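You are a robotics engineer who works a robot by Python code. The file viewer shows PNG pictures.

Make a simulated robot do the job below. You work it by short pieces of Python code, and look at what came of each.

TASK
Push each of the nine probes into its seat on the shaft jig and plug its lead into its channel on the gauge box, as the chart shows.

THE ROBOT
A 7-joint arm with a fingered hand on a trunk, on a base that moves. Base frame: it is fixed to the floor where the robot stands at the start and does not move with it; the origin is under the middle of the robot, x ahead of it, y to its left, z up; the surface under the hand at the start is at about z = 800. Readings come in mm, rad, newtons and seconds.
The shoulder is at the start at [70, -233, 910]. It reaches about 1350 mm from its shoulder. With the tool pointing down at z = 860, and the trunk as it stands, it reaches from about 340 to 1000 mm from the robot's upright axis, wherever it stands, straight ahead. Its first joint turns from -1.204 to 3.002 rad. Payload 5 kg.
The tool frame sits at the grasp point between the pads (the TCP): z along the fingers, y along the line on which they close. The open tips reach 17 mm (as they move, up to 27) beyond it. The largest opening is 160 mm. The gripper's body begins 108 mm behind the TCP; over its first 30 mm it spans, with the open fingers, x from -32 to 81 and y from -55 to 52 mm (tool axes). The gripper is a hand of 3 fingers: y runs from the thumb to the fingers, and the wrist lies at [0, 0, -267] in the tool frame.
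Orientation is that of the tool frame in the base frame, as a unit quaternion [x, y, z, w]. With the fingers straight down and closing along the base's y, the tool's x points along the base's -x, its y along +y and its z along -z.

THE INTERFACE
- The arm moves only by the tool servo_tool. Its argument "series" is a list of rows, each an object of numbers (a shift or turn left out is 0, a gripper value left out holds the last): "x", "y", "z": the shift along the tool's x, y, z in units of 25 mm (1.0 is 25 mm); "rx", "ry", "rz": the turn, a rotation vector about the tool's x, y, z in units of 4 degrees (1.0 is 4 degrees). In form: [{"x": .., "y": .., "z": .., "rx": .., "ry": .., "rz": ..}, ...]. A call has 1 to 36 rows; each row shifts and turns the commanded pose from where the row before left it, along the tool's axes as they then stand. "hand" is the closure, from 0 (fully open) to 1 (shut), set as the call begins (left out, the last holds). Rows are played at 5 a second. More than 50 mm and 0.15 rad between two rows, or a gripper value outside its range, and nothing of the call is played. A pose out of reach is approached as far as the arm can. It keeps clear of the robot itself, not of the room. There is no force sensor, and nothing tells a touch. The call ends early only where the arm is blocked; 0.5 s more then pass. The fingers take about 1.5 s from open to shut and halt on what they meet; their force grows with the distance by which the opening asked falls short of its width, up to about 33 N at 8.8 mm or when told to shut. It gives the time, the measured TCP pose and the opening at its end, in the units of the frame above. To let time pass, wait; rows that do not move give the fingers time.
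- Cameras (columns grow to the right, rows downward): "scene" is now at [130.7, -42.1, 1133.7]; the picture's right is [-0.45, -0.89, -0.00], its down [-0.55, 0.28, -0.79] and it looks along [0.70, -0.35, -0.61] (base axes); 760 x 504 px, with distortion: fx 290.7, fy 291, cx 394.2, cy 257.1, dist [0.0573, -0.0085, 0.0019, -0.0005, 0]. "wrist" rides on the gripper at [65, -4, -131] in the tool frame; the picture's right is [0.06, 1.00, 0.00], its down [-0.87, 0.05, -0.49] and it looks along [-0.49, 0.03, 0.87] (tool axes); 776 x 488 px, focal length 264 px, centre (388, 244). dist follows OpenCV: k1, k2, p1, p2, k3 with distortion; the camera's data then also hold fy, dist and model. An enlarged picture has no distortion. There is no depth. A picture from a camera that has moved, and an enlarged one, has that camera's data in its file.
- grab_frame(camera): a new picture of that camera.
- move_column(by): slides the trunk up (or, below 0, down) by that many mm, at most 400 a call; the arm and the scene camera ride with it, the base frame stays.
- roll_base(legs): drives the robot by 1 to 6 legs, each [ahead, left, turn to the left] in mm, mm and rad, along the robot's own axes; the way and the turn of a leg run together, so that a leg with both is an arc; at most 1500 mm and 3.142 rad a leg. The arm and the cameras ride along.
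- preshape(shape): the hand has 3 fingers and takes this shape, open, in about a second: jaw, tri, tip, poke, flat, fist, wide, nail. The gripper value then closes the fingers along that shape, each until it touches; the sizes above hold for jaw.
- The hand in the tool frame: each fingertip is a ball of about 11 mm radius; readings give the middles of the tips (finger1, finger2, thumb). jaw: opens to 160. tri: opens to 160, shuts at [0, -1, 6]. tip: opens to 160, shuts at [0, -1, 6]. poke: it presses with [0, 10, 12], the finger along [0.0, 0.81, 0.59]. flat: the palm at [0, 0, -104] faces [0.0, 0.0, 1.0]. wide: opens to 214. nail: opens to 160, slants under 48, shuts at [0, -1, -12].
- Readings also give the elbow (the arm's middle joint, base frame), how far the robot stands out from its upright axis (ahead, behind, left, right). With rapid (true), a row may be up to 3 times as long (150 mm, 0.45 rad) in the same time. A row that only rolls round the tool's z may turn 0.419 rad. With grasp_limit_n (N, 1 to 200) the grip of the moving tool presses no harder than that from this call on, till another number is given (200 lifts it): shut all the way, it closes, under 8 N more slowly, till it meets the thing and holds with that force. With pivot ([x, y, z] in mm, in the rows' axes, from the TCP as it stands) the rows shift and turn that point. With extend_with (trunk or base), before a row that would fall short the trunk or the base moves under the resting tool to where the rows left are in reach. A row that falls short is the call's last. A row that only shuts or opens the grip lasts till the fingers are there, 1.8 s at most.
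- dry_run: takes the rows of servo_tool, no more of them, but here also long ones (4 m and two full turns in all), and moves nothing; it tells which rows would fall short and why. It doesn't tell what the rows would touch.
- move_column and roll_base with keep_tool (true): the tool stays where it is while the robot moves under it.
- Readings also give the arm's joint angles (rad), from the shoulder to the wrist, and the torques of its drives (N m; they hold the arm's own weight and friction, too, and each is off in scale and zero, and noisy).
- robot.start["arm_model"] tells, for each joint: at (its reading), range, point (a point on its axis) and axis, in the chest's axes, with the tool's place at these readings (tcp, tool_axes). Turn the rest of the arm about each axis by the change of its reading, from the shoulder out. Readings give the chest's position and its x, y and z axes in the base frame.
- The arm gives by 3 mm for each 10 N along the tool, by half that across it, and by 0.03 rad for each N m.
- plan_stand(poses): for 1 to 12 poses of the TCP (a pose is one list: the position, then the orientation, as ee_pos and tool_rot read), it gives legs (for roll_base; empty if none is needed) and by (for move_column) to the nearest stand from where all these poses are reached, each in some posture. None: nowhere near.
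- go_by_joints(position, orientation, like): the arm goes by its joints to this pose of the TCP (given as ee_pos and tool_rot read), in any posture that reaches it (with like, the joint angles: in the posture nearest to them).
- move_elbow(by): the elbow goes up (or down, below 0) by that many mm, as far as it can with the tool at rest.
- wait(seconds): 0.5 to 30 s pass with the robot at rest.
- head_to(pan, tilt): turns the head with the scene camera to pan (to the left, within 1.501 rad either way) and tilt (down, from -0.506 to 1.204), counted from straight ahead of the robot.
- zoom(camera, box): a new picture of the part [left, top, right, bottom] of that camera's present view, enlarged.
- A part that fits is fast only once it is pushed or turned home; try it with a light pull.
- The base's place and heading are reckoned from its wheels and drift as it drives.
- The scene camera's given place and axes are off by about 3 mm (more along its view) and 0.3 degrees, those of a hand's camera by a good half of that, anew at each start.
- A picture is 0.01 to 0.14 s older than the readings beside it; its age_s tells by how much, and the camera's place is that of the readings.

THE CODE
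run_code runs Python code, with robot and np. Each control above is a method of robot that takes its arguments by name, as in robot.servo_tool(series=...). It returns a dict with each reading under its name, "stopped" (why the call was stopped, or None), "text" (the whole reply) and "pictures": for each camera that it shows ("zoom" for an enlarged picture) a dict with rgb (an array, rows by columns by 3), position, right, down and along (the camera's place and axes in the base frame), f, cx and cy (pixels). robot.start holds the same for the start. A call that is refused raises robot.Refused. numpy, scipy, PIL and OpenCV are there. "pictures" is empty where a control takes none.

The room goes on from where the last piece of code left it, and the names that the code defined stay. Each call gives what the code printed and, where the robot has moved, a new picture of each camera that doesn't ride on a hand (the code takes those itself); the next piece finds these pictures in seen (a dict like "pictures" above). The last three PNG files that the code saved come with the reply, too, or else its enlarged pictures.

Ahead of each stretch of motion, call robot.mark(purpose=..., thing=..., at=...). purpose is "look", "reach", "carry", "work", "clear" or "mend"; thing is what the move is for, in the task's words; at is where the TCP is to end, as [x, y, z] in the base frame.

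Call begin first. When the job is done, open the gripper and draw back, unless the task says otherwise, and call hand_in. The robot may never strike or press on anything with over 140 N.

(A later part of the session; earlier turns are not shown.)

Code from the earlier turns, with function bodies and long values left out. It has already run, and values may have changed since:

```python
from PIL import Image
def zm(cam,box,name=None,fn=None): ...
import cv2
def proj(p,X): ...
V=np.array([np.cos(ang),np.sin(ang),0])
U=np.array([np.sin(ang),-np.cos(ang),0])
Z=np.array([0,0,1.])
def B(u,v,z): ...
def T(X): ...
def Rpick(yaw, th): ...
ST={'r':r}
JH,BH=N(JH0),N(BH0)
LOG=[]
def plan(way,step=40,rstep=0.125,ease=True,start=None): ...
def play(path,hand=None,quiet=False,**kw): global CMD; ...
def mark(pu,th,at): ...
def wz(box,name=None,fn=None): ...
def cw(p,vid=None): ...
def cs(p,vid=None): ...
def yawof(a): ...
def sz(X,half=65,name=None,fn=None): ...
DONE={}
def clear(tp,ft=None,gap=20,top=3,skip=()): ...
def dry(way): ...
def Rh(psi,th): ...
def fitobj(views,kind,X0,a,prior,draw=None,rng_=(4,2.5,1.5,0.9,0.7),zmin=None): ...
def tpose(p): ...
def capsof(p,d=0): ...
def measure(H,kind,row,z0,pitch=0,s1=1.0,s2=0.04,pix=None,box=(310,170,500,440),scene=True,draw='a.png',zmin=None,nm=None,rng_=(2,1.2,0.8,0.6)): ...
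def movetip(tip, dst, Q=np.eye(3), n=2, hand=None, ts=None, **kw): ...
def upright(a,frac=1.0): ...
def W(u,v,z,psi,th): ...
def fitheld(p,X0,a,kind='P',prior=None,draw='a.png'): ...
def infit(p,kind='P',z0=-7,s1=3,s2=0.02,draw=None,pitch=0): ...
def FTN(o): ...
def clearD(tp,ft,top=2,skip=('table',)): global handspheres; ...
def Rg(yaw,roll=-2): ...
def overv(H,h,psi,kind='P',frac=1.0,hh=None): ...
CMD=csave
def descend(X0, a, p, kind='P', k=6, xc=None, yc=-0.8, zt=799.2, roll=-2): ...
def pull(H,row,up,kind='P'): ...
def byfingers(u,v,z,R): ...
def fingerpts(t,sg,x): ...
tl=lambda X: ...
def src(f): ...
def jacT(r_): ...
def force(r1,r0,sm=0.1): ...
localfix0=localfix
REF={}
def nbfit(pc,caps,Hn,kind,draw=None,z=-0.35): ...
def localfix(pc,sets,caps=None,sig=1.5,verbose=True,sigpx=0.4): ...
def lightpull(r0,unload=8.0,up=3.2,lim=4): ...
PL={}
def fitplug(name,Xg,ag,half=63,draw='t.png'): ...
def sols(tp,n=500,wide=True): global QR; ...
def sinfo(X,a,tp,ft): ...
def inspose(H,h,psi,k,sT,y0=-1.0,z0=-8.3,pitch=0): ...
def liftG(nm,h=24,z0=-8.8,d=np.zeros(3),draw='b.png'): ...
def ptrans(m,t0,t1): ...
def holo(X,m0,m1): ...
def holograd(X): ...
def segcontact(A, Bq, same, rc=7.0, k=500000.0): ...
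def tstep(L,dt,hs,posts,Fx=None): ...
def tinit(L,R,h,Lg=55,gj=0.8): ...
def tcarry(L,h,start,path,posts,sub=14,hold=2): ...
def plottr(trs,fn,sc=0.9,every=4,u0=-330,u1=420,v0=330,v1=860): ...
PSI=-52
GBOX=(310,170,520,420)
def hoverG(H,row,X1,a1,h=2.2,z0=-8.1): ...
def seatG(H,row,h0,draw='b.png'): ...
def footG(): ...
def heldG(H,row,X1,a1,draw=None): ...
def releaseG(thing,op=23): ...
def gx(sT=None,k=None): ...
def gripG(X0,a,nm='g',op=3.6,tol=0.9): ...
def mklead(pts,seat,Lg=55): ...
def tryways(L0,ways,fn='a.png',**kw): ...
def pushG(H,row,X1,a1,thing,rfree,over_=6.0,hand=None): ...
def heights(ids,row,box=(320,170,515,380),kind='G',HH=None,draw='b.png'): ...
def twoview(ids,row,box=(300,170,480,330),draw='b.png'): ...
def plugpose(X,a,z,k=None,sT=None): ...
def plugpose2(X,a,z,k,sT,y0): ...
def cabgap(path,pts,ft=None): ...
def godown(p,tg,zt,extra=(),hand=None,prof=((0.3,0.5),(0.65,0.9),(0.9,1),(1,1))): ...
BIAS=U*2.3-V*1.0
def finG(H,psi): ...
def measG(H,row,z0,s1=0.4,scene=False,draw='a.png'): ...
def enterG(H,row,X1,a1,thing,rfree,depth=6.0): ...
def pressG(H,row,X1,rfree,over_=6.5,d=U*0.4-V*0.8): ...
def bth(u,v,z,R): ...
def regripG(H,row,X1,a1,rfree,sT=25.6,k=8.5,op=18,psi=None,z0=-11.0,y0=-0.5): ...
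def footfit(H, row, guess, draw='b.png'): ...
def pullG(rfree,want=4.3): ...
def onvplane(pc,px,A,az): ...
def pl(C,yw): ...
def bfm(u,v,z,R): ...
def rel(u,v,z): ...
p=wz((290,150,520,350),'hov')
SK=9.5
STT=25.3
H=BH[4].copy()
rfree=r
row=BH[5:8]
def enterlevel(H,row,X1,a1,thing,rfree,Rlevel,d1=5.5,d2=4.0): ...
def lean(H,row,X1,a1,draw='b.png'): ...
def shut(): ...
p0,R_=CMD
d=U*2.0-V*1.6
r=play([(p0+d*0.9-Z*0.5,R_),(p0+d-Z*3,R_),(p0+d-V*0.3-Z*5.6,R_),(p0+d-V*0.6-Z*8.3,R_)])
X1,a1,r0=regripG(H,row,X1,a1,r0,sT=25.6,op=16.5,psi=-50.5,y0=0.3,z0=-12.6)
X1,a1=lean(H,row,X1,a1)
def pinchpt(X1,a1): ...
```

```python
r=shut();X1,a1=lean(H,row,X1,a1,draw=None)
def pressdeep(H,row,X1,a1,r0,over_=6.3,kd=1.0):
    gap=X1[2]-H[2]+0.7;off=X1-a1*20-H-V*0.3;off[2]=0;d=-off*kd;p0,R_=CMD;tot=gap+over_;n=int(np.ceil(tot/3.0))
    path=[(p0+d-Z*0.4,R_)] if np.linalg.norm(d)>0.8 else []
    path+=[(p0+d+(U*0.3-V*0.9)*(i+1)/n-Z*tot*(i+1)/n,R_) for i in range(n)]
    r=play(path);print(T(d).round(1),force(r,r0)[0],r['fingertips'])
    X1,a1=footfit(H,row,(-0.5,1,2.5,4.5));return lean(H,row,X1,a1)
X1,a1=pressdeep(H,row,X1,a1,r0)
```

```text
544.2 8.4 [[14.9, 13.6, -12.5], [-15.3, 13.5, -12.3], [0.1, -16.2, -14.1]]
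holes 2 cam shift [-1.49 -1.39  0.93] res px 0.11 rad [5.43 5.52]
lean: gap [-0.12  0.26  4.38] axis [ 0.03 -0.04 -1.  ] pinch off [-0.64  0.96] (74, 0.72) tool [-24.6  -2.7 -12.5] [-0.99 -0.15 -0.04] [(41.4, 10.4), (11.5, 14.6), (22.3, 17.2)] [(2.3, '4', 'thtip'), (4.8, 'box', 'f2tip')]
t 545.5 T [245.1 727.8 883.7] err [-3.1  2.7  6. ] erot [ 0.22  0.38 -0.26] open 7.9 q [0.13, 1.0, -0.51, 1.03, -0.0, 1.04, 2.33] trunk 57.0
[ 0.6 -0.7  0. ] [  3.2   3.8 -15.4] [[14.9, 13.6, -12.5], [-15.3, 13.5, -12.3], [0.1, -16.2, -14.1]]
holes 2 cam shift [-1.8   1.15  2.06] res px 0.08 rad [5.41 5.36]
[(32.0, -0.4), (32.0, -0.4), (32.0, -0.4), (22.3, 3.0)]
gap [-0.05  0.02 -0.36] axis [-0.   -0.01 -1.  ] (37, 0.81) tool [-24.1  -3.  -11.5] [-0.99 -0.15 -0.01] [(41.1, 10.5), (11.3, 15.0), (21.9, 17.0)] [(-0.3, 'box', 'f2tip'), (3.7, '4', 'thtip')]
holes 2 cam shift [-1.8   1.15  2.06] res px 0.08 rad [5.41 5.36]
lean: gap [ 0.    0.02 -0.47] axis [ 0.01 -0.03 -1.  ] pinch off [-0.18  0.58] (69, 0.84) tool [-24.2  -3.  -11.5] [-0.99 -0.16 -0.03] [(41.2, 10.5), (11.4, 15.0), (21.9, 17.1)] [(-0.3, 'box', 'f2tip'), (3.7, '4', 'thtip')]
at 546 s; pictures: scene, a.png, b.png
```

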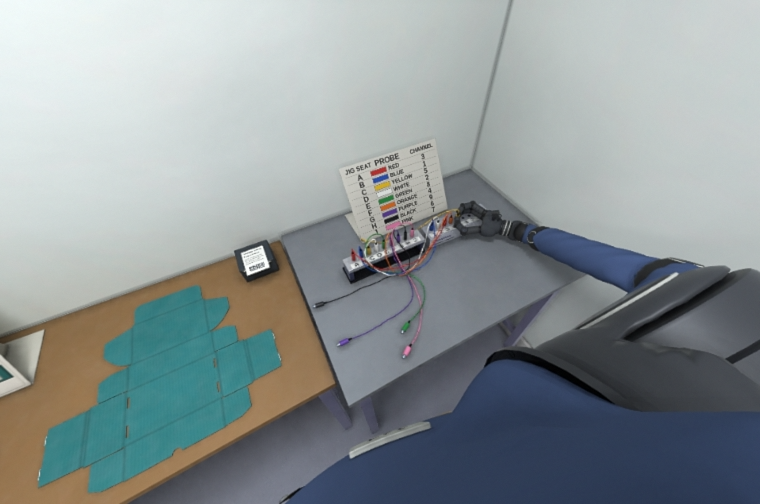

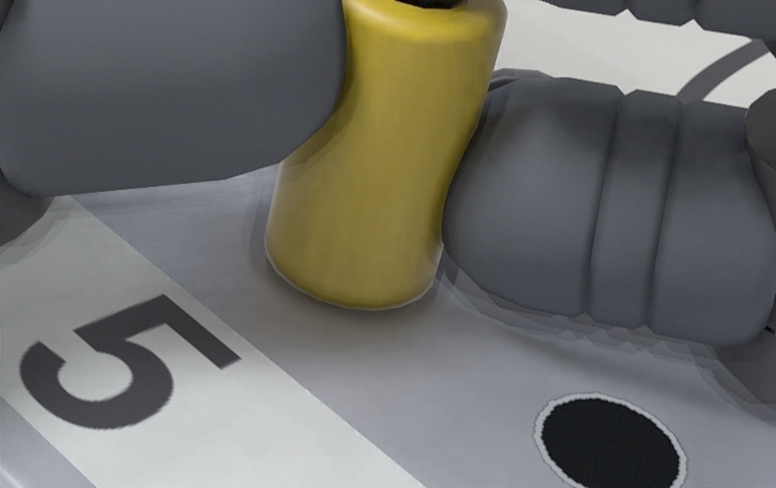

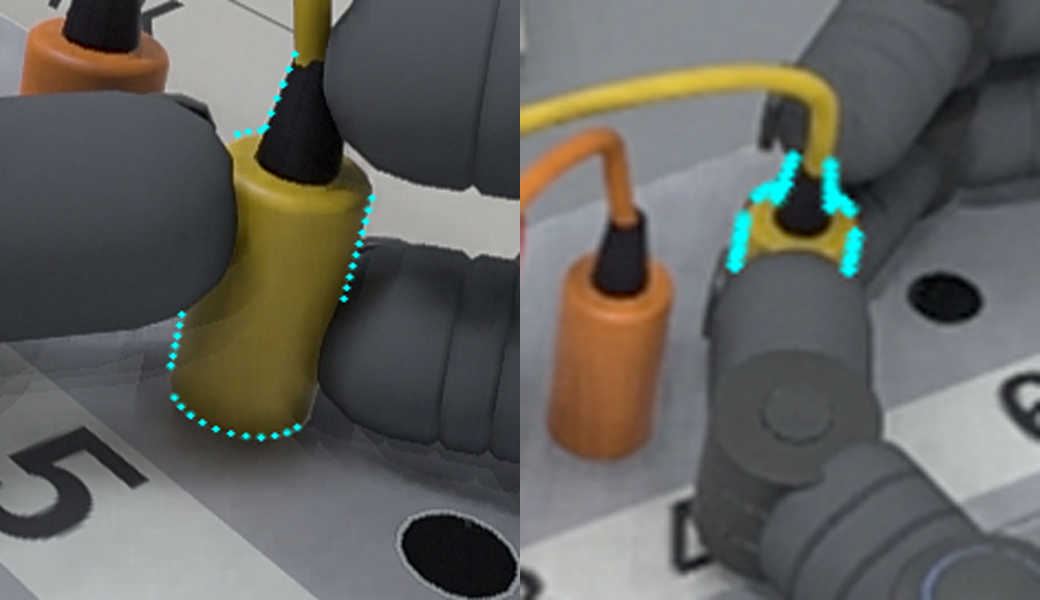

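```python
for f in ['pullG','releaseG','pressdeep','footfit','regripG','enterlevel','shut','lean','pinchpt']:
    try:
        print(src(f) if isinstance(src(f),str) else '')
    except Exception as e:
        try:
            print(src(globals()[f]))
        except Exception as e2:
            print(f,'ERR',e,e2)
print(DONE.keys())
print(T(X1),a1)
```

```text
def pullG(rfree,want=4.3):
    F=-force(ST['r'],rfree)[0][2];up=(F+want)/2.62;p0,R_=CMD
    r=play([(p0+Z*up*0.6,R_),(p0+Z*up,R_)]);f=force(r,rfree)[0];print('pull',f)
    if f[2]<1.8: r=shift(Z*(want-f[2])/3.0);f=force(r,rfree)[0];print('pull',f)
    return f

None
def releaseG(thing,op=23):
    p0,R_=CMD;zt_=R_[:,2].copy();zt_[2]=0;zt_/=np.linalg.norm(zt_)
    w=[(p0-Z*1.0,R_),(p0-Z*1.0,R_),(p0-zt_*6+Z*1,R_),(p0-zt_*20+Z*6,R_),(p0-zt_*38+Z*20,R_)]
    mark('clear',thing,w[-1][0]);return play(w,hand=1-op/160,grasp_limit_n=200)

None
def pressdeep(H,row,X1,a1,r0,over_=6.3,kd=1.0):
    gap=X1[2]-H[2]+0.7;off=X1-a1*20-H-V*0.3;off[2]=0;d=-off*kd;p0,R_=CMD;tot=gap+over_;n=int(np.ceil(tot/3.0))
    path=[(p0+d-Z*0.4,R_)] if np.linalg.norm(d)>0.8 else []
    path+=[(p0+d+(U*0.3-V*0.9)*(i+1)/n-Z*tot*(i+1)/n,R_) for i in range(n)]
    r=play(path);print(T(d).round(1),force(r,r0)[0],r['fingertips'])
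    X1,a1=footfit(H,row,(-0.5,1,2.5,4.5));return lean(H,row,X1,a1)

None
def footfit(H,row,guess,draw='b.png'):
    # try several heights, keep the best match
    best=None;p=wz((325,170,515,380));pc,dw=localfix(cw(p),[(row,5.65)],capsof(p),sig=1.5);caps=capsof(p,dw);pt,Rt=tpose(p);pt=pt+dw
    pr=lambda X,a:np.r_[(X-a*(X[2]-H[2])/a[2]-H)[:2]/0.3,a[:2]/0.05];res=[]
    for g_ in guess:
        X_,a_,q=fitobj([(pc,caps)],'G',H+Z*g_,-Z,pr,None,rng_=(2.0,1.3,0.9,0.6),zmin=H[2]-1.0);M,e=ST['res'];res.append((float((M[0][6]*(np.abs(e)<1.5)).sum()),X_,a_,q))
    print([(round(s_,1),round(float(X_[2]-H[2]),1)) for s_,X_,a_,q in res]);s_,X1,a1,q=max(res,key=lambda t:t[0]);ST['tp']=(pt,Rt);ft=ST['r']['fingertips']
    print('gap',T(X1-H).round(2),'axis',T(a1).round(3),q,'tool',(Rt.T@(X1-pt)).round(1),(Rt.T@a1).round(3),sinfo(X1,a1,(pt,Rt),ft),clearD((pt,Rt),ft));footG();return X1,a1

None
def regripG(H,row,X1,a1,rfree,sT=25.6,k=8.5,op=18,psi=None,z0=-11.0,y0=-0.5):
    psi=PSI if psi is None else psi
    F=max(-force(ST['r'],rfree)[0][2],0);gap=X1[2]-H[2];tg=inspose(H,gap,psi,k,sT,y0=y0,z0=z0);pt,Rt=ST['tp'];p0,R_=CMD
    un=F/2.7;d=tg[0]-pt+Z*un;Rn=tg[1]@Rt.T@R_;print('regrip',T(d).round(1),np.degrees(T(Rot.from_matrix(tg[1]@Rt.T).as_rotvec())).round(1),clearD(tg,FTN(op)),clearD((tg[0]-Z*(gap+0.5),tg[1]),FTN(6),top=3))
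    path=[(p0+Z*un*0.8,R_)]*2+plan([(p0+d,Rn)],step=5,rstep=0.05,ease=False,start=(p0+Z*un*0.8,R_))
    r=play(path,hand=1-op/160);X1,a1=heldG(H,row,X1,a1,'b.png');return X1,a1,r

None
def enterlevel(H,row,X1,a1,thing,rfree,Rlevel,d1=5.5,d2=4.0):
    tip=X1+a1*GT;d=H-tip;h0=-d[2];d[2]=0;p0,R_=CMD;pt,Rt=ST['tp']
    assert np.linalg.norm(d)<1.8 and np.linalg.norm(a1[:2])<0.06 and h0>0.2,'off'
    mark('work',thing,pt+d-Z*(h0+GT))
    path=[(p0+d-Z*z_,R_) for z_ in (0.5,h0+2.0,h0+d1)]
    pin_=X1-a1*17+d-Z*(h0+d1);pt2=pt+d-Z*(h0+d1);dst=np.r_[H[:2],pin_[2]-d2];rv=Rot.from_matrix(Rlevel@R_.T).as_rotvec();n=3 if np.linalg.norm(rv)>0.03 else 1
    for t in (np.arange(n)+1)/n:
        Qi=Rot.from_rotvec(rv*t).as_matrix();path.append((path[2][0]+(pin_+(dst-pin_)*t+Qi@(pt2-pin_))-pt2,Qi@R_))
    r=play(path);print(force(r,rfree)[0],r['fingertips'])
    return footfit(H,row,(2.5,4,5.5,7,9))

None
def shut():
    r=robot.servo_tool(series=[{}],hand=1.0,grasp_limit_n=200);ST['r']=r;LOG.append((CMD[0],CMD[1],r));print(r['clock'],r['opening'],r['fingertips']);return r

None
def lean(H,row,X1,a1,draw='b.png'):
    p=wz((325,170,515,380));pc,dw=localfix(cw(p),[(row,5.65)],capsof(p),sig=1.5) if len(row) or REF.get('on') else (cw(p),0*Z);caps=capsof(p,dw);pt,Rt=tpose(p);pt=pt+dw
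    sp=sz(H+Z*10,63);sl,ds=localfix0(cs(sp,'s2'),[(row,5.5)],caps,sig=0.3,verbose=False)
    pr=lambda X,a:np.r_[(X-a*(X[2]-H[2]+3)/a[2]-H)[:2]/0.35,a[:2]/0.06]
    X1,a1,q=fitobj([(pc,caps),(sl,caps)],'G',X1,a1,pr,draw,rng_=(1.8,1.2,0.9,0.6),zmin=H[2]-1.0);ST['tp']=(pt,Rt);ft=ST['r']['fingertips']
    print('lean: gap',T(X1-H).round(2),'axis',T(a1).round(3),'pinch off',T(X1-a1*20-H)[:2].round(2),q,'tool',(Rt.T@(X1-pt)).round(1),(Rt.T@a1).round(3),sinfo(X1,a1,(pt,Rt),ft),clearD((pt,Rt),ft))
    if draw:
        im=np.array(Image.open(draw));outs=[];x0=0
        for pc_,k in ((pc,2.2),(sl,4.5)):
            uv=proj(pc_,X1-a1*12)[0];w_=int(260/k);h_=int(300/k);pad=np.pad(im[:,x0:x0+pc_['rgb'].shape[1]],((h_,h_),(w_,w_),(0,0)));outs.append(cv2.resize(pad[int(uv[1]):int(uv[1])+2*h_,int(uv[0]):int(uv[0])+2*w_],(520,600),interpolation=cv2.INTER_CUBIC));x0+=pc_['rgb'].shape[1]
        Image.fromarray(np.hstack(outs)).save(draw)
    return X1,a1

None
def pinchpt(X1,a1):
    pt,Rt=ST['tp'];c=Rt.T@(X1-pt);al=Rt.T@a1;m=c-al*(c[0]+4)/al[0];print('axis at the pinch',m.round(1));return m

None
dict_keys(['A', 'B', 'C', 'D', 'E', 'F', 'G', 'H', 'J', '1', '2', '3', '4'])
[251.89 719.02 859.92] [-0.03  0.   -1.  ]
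at 546 s; pictures: none, as the robot has not moved
```

```python
g0=X1[2]-H[2]
mark('work','plug of the yellow lead',CMD[0]+Z*5)
pullG(r0); X1,a1=footfit(H,row,(0,)); print(g0,X1[2]-H[2])
```

```text
t 546.1 T [245.3 727.5 884.1] err [-2.9  2.5 -1.1] erot [ 0.01  0.45 -0.43] open 7.8 q [0.12, 1.0, -0.5, 1.04, -0.0, 1.03, 2.33] trunk 57.0
pull [ 4.6  0.1 -3.6]
t 546.5 T [245.9 727.6 884.6] err [-2.3  2.5 -3.2] erot [-0.07  0.59 -0.43] open 7.3 q [0.11, 1.0, -0.5, 1.05, -0.0, 1.03, 2.33] trunk 57.0
pull [ 2.8 -1.4  4.9]
holes 2 cam shift [-1.49 -0.15  1.31] res px 0.1 rad [5.45 5.45]
[(33.0, -0.6)]
gap [ 0.01  0.07 -0.57] axis [ 0.01 -0.01 -1.  ] (37, 0.81) tool [-24.7  -2.7 -11.1] [-0.99 -0.14 -0.01] [(41.5, 10.6), (11.6, 14.7), (22.6, 17.2)] [(-0.0, 'box', 'f2tip'), (4.0, '4', 'thtip')]
-0.4733270779909162 -0.5701534649310815
at 547 s; pictures: scene, a.png
```

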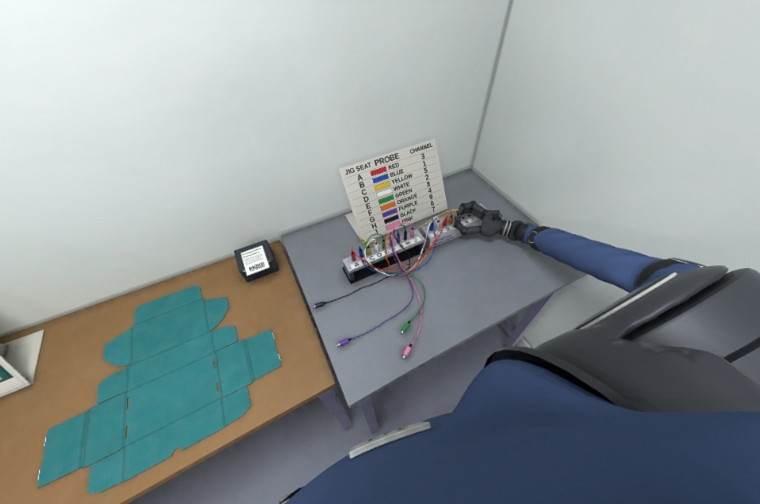

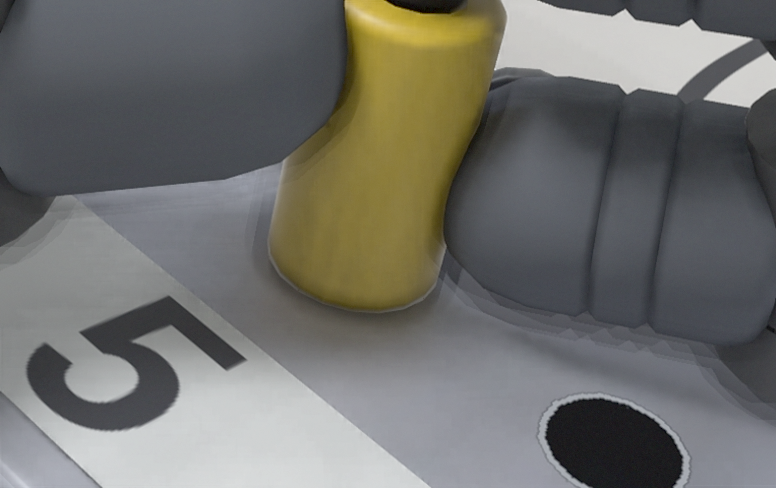

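```python
DONE['5']=(H.copy(),'G')
r=releaseG('plug of the yellow lead',op=20)
print(r['fingertips'],r['opening'])
p=sz(B(-180,560,800),330); Image.fromarray(p['rgb']).save('a.png')
p=sz(B(200,715,870),130); Image.fromarray(p['rgb']).save('b.png')
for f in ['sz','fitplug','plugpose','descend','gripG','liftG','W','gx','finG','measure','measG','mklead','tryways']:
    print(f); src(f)
print({k:(T(v[0]).round(0),T(v[1]).round(2)) for k,v in PL.items()})
```

```text
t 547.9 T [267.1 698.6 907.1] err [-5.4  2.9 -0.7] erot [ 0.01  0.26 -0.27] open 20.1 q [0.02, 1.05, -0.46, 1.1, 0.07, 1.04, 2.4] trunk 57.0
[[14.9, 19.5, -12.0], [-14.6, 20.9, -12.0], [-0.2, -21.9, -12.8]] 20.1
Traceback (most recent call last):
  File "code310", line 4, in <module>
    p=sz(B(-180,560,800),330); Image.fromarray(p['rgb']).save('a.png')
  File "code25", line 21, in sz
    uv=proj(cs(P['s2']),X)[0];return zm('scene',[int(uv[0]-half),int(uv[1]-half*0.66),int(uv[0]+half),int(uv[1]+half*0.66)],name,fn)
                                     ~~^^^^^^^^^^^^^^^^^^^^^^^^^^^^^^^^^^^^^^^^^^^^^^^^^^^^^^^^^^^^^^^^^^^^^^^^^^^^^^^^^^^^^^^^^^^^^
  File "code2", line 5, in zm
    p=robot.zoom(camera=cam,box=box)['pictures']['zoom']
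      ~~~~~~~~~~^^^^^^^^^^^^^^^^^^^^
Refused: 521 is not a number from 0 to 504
at 548 s; pictures: scene
```

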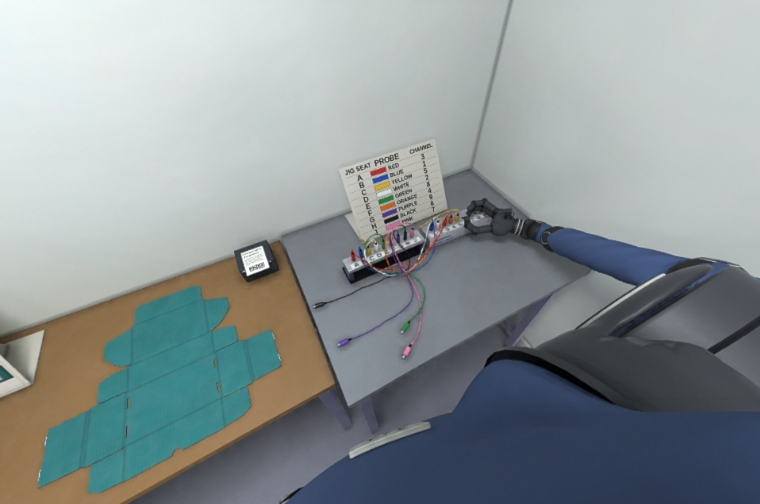

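```python
p=zm('scene',[295,195,485,370],'ov','a.png')
p=zm('scene',[335,205,475,298],'ov2','b.png')
p=sz(B(-345,645,808),40,'sb','c.png')
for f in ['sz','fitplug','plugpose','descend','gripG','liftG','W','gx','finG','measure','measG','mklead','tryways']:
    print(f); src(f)
print({k:(T(v[0]).round(0),T(v[1]).round(2)) for k,v in PL.items()})
```

```text
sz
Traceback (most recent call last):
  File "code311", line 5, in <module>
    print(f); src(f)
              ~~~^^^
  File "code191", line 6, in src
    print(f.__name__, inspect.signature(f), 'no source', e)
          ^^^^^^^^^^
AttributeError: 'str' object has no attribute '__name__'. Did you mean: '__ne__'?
at 548 s; pictures: a.png, b.png, c.png
```

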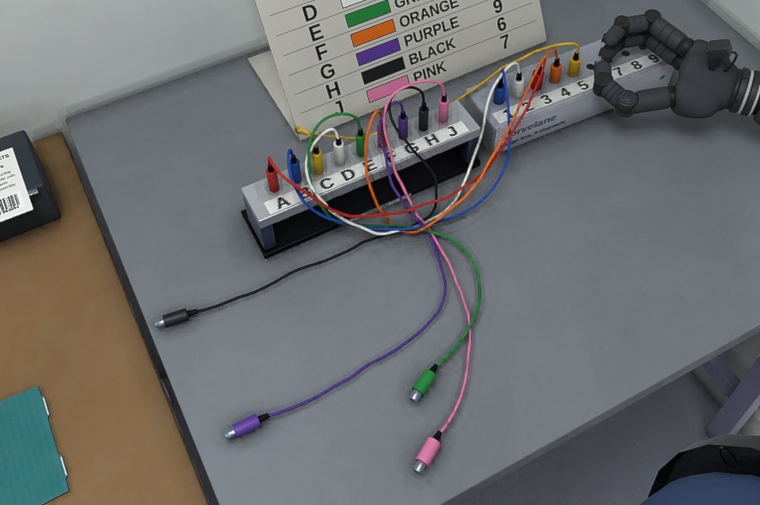

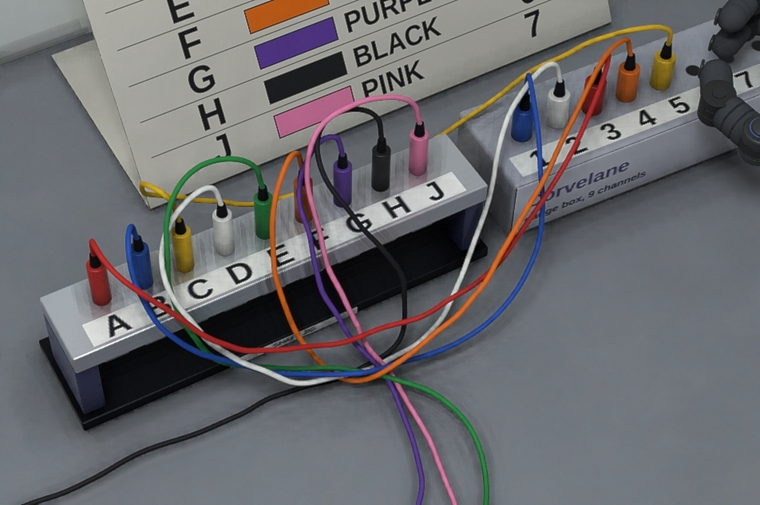

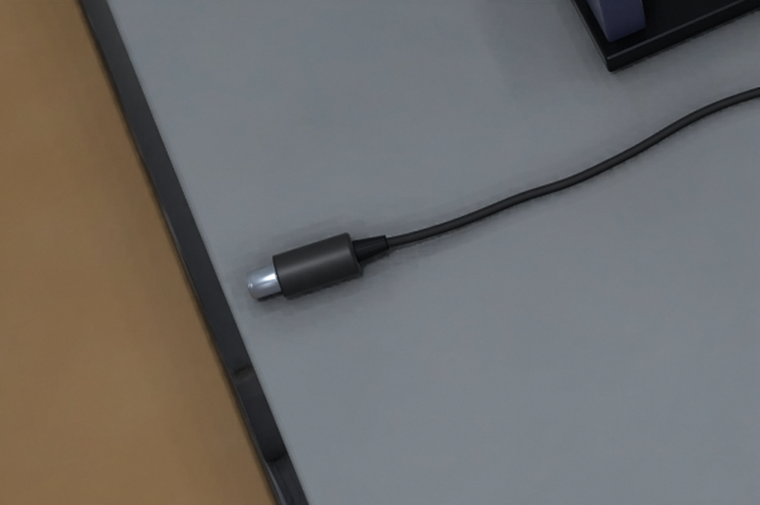

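```python
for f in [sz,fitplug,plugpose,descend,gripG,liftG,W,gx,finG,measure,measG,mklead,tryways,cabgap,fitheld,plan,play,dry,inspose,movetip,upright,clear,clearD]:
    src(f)
print({k:(T(v[0]).round(0),T(v[1]).round(2)) for k,v in PL.items()})
```

```text
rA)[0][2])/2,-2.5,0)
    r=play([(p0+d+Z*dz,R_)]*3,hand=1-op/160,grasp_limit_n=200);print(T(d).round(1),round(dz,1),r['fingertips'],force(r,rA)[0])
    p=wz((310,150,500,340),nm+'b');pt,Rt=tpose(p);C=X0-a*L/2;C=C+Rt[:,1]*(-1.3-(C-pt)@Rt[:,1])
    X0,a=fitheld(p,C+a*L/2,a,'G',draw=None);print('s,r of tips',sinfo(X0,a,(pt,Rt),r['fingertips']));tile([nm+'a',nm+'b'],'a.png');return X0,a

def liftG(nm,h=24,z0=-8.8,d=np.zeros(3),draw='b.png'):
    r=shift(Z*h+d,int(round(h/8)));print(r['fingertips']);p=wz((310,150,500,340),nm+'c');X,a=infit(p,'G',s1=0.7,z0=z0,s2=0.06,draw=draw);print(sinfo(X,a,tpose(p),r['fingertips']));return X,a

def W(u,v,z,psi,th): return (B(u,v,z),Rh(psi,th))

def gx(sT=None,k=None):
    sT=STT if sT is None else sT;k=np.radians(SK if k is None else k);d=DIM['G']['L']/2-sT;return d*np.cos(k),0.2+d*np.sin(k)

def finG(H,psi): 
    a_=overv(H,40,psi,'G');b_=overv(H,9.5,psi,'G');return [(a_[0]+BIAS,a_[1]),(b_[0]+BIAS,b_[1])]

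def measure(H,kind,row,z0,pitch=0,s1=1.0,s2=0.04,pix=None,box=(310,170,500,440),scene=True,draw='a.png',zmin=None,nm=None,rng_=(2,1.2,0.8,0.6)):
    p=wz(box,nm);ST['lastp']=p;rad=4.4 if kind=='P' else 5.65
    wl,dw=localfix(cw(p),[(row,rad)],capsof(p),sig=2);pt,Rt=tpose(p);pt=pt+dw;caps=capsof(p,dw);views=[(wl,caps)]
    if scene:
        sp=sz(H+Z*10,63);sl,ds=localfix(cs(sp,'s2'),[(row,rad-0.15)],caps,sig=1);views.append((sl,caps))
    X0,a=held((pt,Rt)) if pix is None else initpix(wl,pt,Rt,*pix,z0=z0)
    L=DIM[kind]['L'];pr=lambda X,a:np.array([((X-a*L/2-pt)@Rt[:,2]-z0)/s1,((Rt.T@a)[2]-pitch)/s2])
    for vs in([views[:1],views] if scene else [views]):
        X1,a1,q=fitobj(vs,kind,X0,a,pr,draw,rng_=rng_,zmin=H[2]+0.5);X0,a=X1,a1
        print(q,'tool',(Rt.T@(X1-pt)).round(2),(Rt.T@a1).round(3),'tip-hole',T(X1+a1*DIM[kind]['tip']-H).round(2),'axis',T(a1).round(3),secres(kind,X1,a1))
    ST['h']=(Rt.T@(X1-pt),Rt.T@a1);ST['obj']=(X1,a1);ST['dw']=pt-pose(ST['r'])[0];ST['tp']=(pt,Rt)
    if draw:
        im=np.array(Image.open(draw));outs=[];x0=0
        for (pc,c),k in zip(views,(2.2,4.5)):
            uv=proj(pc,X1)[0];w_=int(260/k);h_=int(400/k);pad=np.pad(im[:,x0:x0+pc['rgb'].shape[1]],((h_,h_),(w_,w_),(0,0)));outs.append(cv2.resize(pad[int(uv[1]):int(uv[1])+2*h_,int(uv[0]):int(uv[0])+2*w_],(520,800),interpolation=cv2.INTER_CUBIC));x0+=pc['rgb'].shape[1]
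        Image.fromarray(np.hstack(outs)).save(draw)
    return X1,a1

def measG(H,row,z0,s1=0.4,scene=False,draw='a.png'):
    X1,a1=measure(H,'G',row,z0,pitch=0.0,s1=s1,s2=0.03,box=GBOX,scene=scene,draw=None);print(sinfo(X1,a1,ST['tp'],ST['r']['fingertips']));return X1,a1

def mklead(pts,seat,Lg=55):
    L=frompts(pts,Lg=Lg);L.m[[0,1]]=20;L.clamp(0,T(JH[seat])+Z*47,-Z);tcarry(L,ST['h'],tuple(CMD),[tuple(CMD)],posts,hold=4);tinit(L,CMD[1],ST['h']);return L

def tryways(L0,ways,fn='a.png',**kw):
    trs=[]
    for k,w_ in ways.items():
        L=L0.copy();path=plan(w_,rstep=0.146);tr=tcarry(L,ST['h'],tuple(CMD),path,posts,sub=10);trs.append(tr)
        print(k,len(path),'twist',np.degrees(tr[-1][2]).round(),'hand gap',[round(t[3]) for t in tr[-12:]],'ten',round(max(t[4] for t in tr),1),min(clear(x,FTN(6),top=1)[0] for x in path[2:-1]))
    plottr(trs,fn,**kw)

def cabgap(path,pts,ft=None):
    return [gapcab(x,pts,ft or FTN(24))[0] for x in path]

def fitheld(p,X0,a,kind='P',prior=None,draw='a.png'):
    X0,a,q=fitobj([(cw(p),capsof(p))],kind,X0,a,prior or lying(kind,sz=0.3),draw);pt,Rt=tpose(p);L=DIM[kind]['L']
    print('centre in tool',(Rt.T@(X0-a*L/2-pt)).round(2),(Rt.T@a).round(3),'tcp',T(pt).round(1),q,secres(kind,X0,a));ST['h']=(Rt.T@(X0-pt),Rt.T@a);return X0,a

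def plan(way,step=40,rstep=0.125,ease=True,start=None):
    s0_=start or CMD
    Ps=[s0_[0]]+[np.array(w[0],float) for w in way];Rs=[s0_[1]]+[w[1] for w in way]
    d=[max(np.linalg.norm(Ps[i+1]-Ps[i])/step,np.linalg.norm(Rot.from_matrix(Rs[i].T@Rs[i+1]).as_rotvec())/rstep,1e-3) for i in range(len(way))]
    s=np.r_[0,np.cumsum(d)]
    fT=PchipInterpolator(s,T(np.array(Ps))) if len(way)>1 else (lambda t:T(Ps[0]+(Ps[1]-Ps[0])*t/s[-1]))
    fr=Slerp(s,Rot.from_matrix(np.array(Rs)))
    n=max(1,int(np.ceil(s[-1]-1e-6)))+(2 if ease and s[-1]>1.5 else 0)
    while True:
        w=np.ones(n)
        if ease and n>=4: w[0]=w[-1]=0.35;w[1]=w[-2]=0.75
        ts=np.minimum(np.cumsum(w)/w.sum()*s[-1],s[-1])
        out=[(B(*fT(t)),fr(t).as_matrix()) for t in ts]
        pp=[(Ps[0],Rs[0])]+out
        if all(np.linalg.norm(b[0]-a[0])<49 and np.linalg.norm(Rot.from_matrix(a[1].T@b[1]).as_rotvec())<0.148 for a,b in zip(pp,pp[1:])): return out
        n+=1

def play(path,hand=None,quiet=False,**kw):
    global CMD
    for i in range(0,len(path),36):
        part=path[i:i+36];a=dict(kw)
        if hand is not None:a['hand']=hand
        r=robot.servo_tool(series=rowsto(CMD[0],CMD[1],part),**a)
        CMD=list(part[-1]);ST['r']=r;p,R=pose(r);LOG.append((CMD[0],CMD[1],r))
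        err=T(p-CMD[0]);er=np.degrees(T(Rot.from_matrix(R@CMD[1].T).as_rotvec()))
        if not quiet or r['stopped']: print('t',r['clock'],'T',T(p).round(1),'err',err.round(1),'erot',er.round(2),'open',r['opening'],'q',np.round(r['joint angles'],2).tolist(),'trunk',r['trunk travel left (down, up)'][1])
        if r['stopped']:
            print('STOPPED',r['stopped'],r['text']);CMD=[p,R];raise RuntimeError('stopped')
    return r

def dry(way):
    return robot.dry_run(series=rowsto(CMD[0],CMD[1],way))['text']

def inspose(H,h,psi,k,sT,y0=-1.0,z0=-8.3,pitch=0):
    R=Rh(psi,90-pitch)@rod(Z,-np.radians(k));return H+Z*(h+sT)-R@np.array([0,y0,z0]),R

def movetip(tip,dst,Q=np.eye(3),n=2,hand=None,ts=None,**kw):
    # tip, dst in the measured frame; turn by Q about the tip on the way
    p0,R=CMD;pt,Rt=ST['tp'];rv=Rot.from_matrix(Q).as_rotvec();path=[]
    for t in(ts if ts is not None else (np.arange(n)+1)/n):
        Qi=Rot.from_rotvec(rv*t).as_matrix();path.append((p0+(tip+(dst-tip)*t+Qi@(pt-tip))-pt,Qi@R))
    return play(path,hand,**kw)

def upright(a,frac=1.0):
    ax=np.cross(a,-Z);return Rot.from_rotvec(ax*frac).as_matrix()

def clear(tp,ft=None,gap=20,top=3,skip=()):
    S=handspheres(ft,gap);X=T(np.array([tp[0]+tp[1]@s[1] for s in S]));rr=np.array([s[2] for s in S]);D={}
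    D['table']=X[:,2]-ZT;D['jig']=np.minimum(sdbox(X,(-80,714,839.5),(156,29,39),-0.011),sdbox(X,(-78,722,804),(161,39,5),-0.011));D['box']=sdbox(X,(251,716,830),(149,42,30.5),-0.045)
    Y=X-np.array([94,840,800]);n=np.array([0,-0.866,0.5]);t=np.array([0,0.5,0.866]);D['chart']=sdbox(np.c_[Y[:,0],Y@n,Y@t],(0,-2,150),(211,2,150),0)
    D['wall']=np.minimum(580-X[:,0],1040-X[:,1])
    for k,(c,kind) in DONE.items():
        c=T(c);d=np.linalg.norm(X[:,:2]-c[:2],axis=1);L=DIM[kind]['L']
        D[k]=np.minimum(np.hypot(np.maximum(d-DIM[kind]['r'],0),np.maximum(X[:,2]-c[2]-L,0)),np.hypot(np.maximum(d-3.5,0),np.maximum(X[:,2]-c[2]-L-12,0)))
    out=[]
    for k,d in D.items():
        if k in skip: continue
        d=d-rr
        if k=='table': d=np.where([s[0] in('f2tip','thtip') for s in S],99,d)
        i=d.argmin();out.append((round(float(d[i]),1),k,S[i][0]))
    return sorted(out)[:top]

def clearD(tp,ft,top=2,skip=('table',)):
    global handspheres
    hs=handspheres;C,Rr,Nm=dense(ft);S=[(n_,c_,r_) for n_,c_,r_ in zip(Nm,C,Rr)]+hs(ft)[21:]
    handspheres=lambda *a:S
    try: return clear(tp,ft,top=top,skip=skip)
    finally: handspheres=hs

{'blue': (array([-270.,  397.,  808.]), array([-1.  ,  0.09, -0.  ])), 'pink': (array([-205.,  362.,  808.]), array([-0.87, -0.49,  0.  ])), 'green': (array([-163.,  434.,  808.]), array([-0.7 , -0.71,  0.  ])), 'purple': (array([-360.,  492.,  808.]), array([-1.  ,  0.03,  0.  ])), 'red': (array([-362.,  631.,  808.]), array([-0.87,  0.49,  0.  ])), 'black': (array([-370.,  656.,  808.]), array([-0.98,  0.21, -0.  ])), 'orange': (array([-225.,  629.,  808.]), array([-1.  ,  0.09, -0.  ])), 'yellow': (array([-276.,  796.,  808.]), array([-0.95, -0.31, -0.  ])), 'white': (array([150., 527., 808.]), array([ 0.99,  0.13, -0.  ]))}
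at 548 s; pictures: none, as the robot has not moved
```

```python
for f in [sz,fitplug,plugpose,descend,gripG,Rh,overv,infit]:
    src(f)
print(BIAS,T(BIAS),SK,STT,PSI,GBOX)
print(T(np.array(BH)).round(1)); print({k:T(v).round(0) for k,v in JH.items()} if isinstance(JH,dict) else T(np.array(JH)).round(0))
```

```text
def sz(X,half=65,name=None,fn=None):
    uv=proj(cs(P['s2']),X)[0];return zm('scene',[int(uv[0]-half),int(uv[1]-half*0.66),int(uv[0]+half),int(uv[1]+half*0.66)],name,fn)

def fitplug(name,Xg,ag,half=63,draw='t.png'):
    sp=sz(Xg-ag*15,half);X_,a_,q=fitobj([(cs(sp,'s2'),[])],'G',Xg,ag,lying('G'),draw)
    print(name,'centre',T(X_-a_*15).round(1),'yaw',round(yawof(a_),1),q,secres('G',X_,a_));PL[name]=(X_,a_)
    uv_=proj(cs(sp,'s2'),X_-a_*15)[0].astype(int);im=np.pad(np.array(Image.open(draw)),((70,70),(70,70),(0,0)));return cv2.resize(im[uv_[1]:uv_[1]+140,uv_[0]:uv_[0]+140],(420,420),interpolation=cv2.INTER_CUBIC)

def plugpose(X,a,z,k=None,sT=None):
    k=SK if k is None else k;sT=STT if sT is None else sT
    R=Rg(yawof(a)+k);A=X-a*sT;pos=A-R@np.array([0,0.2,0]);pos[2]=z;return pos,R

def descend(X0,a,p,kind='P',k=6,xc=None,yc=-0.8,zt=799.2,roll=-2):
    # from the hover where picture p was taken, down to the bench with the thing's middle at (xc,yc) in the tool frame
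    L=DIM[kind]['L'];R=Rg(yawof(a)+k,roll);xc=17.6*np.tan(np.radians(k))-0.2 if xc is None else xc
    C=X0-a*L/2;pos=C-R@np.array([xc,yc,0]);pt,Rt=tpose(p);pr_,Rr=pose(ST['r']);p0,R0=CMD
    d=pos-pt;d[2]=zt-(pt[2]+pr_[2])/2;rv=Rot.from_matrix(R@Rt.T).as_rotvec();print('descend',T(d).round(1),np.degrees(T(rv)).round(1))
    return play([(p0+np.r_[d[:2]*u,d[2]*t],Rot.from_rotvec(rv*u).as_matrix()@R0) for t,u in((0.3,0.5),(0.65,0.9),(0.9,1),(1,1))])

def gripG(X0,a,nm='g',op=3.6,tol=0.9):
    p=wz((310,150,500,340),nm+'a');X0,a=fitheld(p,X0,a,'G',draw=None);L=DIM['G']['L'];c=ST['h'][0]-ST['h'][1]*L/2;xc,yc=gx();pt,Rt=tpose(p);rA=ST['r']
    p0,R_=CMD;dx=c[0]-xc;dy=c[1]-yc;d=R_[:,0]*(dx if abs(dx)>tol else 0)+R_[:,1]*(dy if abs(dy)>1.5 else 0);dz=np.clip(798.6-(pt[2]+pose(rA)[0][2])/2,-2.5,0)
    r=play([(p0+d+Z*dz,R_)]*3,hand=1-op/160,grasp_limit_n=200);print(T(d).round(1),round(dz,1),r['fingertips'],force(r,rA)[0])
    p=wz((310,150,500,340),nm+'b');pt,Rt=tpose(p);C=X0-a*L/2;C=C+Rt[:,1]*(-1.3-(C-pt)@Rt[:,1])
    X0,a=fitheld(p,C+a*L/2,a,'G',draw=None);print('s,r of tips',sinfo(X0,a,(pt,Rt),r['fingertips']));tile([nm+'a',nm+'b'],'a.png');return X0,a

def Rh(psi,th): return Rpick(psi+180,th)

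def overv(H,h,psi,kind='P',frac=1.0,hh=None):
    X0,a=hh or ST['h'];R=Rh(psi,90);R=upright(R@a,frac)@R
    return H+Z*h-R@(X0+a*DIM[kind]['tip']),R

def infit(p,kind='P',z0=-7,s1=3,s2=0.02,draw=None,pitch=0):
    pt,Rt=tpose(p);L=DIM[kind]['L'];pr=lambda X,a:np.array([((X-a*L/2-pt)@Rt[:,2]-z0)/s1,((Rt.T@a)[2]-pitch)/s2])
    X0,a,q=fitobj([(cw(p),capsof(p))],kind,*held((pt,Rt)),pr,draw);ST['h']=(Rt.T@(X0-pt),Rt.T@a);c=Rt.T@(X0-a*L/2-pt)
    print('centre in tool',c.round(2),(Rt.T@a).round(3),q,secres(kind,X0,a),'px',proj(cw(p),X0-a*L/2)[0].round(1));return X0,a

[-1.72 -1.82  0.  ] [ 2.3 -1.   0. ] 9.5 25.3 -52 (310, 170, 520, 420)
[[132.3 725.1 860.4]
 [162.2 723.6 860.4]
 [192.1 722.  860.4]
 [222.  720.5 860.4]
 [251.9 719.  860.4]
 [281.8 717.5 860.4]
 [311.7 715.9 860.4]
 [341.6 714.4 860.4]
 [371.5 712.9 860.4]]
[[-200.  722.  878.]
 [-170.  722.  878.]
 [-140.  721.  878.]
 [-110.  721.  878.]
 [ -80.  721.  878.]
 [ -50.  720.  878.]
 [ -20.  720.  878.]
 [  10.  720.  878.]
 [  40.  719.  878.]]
at 548 s; pictures: none, as the robot has not moved
```

```python
ims=[fitplug(n,*PL[n]) for n in ['black','pink','green','purple']]
Image.fromarray(np.vstack([np.hstack(ims[:2]),np.hstack(ims[2:])])).save('a.png')
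p=zm('scene',[380,245,440,285],'kn','b.png')
p=zm('scene',[360,215,450,275],'kn2','c.png')
```

```text
black centre [-356.5  652.9  808.3] yaw 168.4 (82, 0.67) {'ring1': -0.35, 'ring2': 0.04, 'sec0': 0.17, 'sec1': -0.42, 'sec2': -0.52}
pink centre [-186.6  369.7  808.3] yaw -149.9 (90, 0.82) {'ring0': -0.32, 'ring1': -0.11, 'ring2': 0.31, 'sec0': -0.14, 'sec1': -0.2, 'sec2': 0.04}
green centre [-148.5  440.8  808.3] yaw -144.7 (89, 0.54) {'ring0': -0.09, 'ring1': 0.48, 'ring2': -0.76, 'sec0': -0.07, 'sec1': -0.23, 'sec2': 0.34}
purple centre [-344.7  491.3  808.3] yaw 178.5 (95, 0.63) {'ring0': -0.05, 'ring1': -0.07, 'ring2': 0.41, 'sec0': -0.31, 'sec1': -0.24, 'sec2': -0.1}
at 548 s; pictures: a.png, b.png, c.png
```

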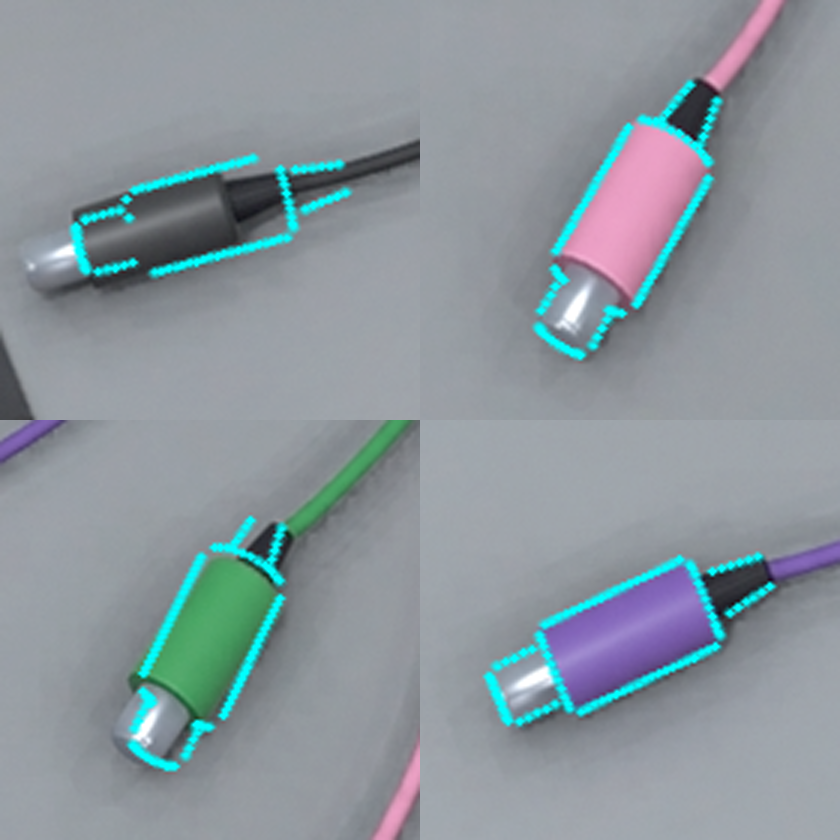

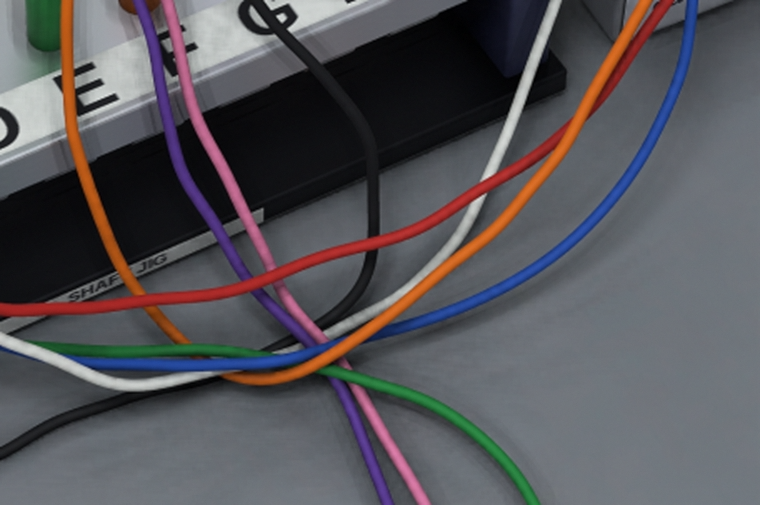

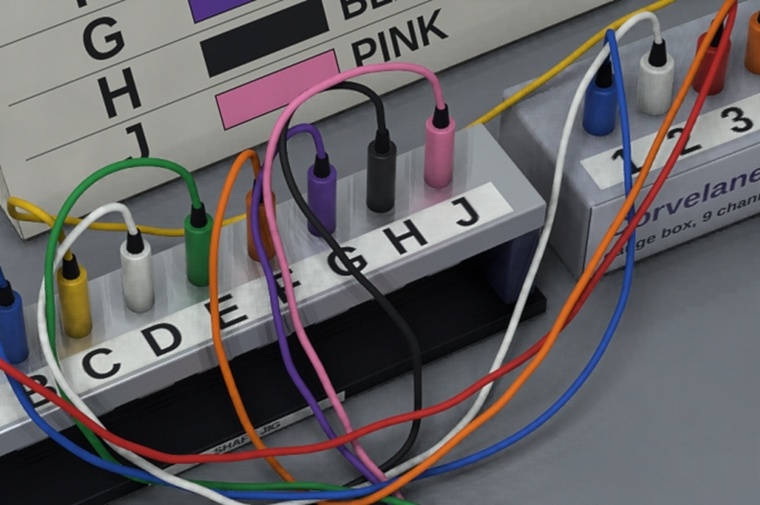

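```python
X,a=PL['black']; im1=fitplug('black',X+a*10.5,a)
X,a=PL['green']; im2=fitplug('green',X+U*2.5-V*3,a)
Image.fromarray(np.hstack([im1,im2])).save('a.png')
X,a=PL['black']; hv=plugpose(X,a,829); print(T(hv[0]),yawof(a)+SK)
hv2=(hv[0]+Z*45+U*12-V*12,Rg(yawof(a)+SK-6))
way=[W(270,645,940,-38,72),W(120,545,970,12,32),W(-70,520,960,90,8),W(-270,590,920,150,0),hv2,hv]
path=plan(way,rstep=0.14);print(len(path));print(dry(path[:36]))
print([clear(x,FTN(23),top=1)[0] for x in path])
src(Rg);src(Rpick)
```

```text
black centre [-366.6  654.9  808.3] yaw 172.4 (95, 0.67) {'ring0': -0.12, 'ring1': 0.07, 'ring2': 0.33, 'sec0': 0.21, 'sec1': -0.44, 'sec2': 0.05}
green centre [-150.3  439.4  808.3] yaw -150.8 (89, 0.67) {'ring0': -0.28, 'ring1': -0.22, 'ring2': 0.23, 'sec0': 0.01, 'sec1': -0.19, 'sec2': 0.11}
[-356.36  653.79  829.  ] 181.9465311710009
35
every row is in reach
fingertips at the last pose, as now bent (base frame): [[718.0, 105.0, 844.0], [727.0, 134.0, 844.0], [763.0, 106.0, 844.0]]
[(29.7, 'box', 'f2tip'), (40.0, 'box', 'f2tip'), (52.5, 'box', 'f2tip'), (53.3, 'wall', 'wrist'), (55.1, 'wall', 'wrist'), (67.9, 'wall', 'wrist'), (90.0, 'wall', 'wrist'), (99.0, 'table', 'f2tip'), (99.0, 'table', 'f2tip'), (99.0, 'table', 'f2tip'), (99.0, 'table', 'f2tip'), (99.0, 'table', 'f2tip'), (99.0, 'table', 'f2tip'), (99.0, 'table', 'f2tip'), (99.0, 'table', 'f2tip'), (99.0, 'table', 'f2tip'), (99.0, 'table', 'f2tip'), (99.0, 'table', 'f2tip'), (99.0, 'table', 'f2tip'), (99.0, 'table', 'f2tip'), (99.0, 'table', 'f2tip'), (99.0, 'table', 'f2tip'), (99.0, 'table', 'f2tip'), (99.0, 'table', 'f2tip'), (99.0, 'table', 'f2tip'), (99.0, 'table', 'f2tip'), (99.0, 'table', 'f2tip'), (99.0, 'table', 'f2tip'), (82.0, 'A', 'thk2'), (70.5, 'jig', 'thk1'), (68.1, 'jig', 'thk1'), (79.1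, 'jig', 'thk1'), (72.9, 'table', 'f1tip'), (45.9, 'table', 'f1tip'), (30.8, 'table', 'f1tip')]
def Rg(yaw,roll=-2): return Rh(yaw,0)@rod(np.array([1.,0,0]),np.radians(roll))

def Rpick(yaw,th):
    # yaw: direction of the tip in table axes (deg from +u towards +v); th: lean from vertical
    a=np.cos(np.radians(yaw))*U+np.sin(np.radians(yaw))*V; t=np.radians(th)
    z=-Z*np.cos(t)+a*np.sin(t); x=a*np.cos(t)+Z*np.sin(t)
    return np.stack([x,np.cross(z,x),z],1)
at 548 s; pictures: scene, t.png, a.png
```

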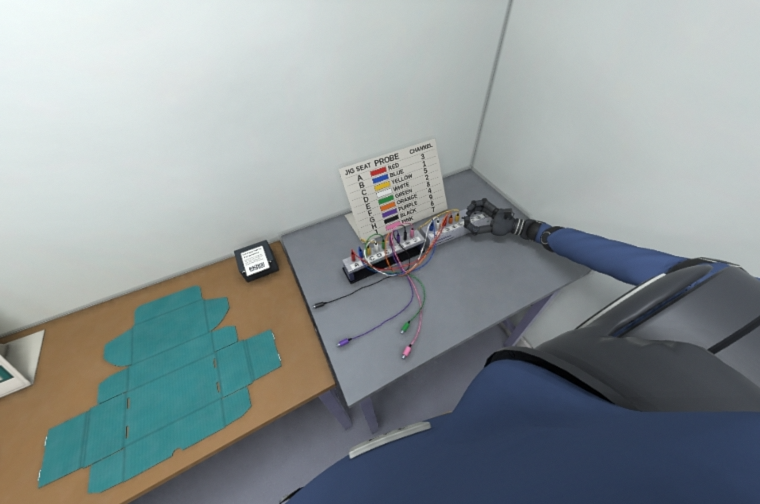

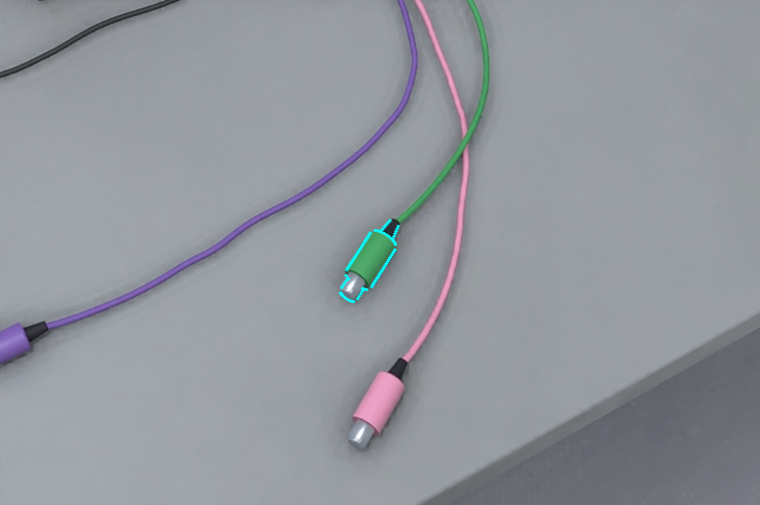

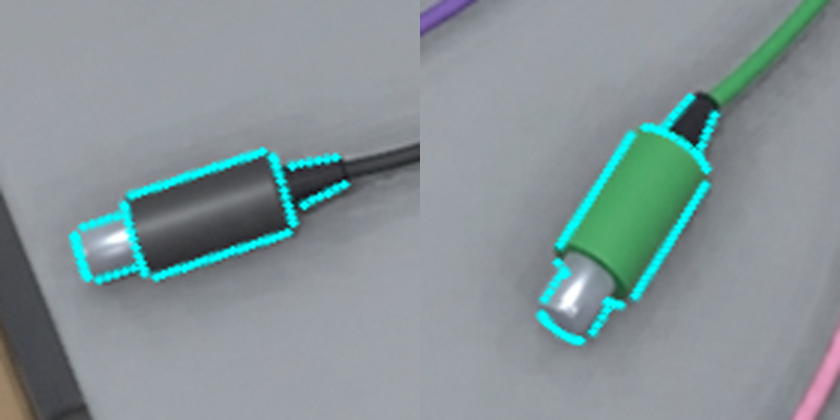

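```python
mark('reach','plug of the black lead',hv[0]-Z*30)
r=play(path,hand=1-23/160)
X,a=PL['black']
p=wz((290,150,520,350)); X,a=fitheld(p,X,a,'G'); print(T(X-a*14.4),yawof(a),r['fingertips'])
```

```text
t 556.0 T [-357.2  660.7  832. ] err [-0.8  6.9  3. ] erot [ 0.25  0.55 -0.45] open 22.2 q [1.41, 0.41, -2.0, 1.68, -1.09, -0.17, -0.35] trunk 57.0
centre in tool [-9.28  2.87 23.36] [-0.98 -0.17  0.  ] tcp [-357.4  659.4  831.5] (87, 0.79) {'ring0': -0.13, 'ring1': 0.41, 'ring2': 0.16, 'sec0': -0.08, 'sec1': 0.07, 'sec2': -0.21}
[-366.8   655.63  808.28] 171.7781295149955 [[14.7, 22.3, -12.1], [-15.1, 22.1, -11.3], [0.0, -24.2, -12.9]]
at 556 s; pictures: scene, a.png
```

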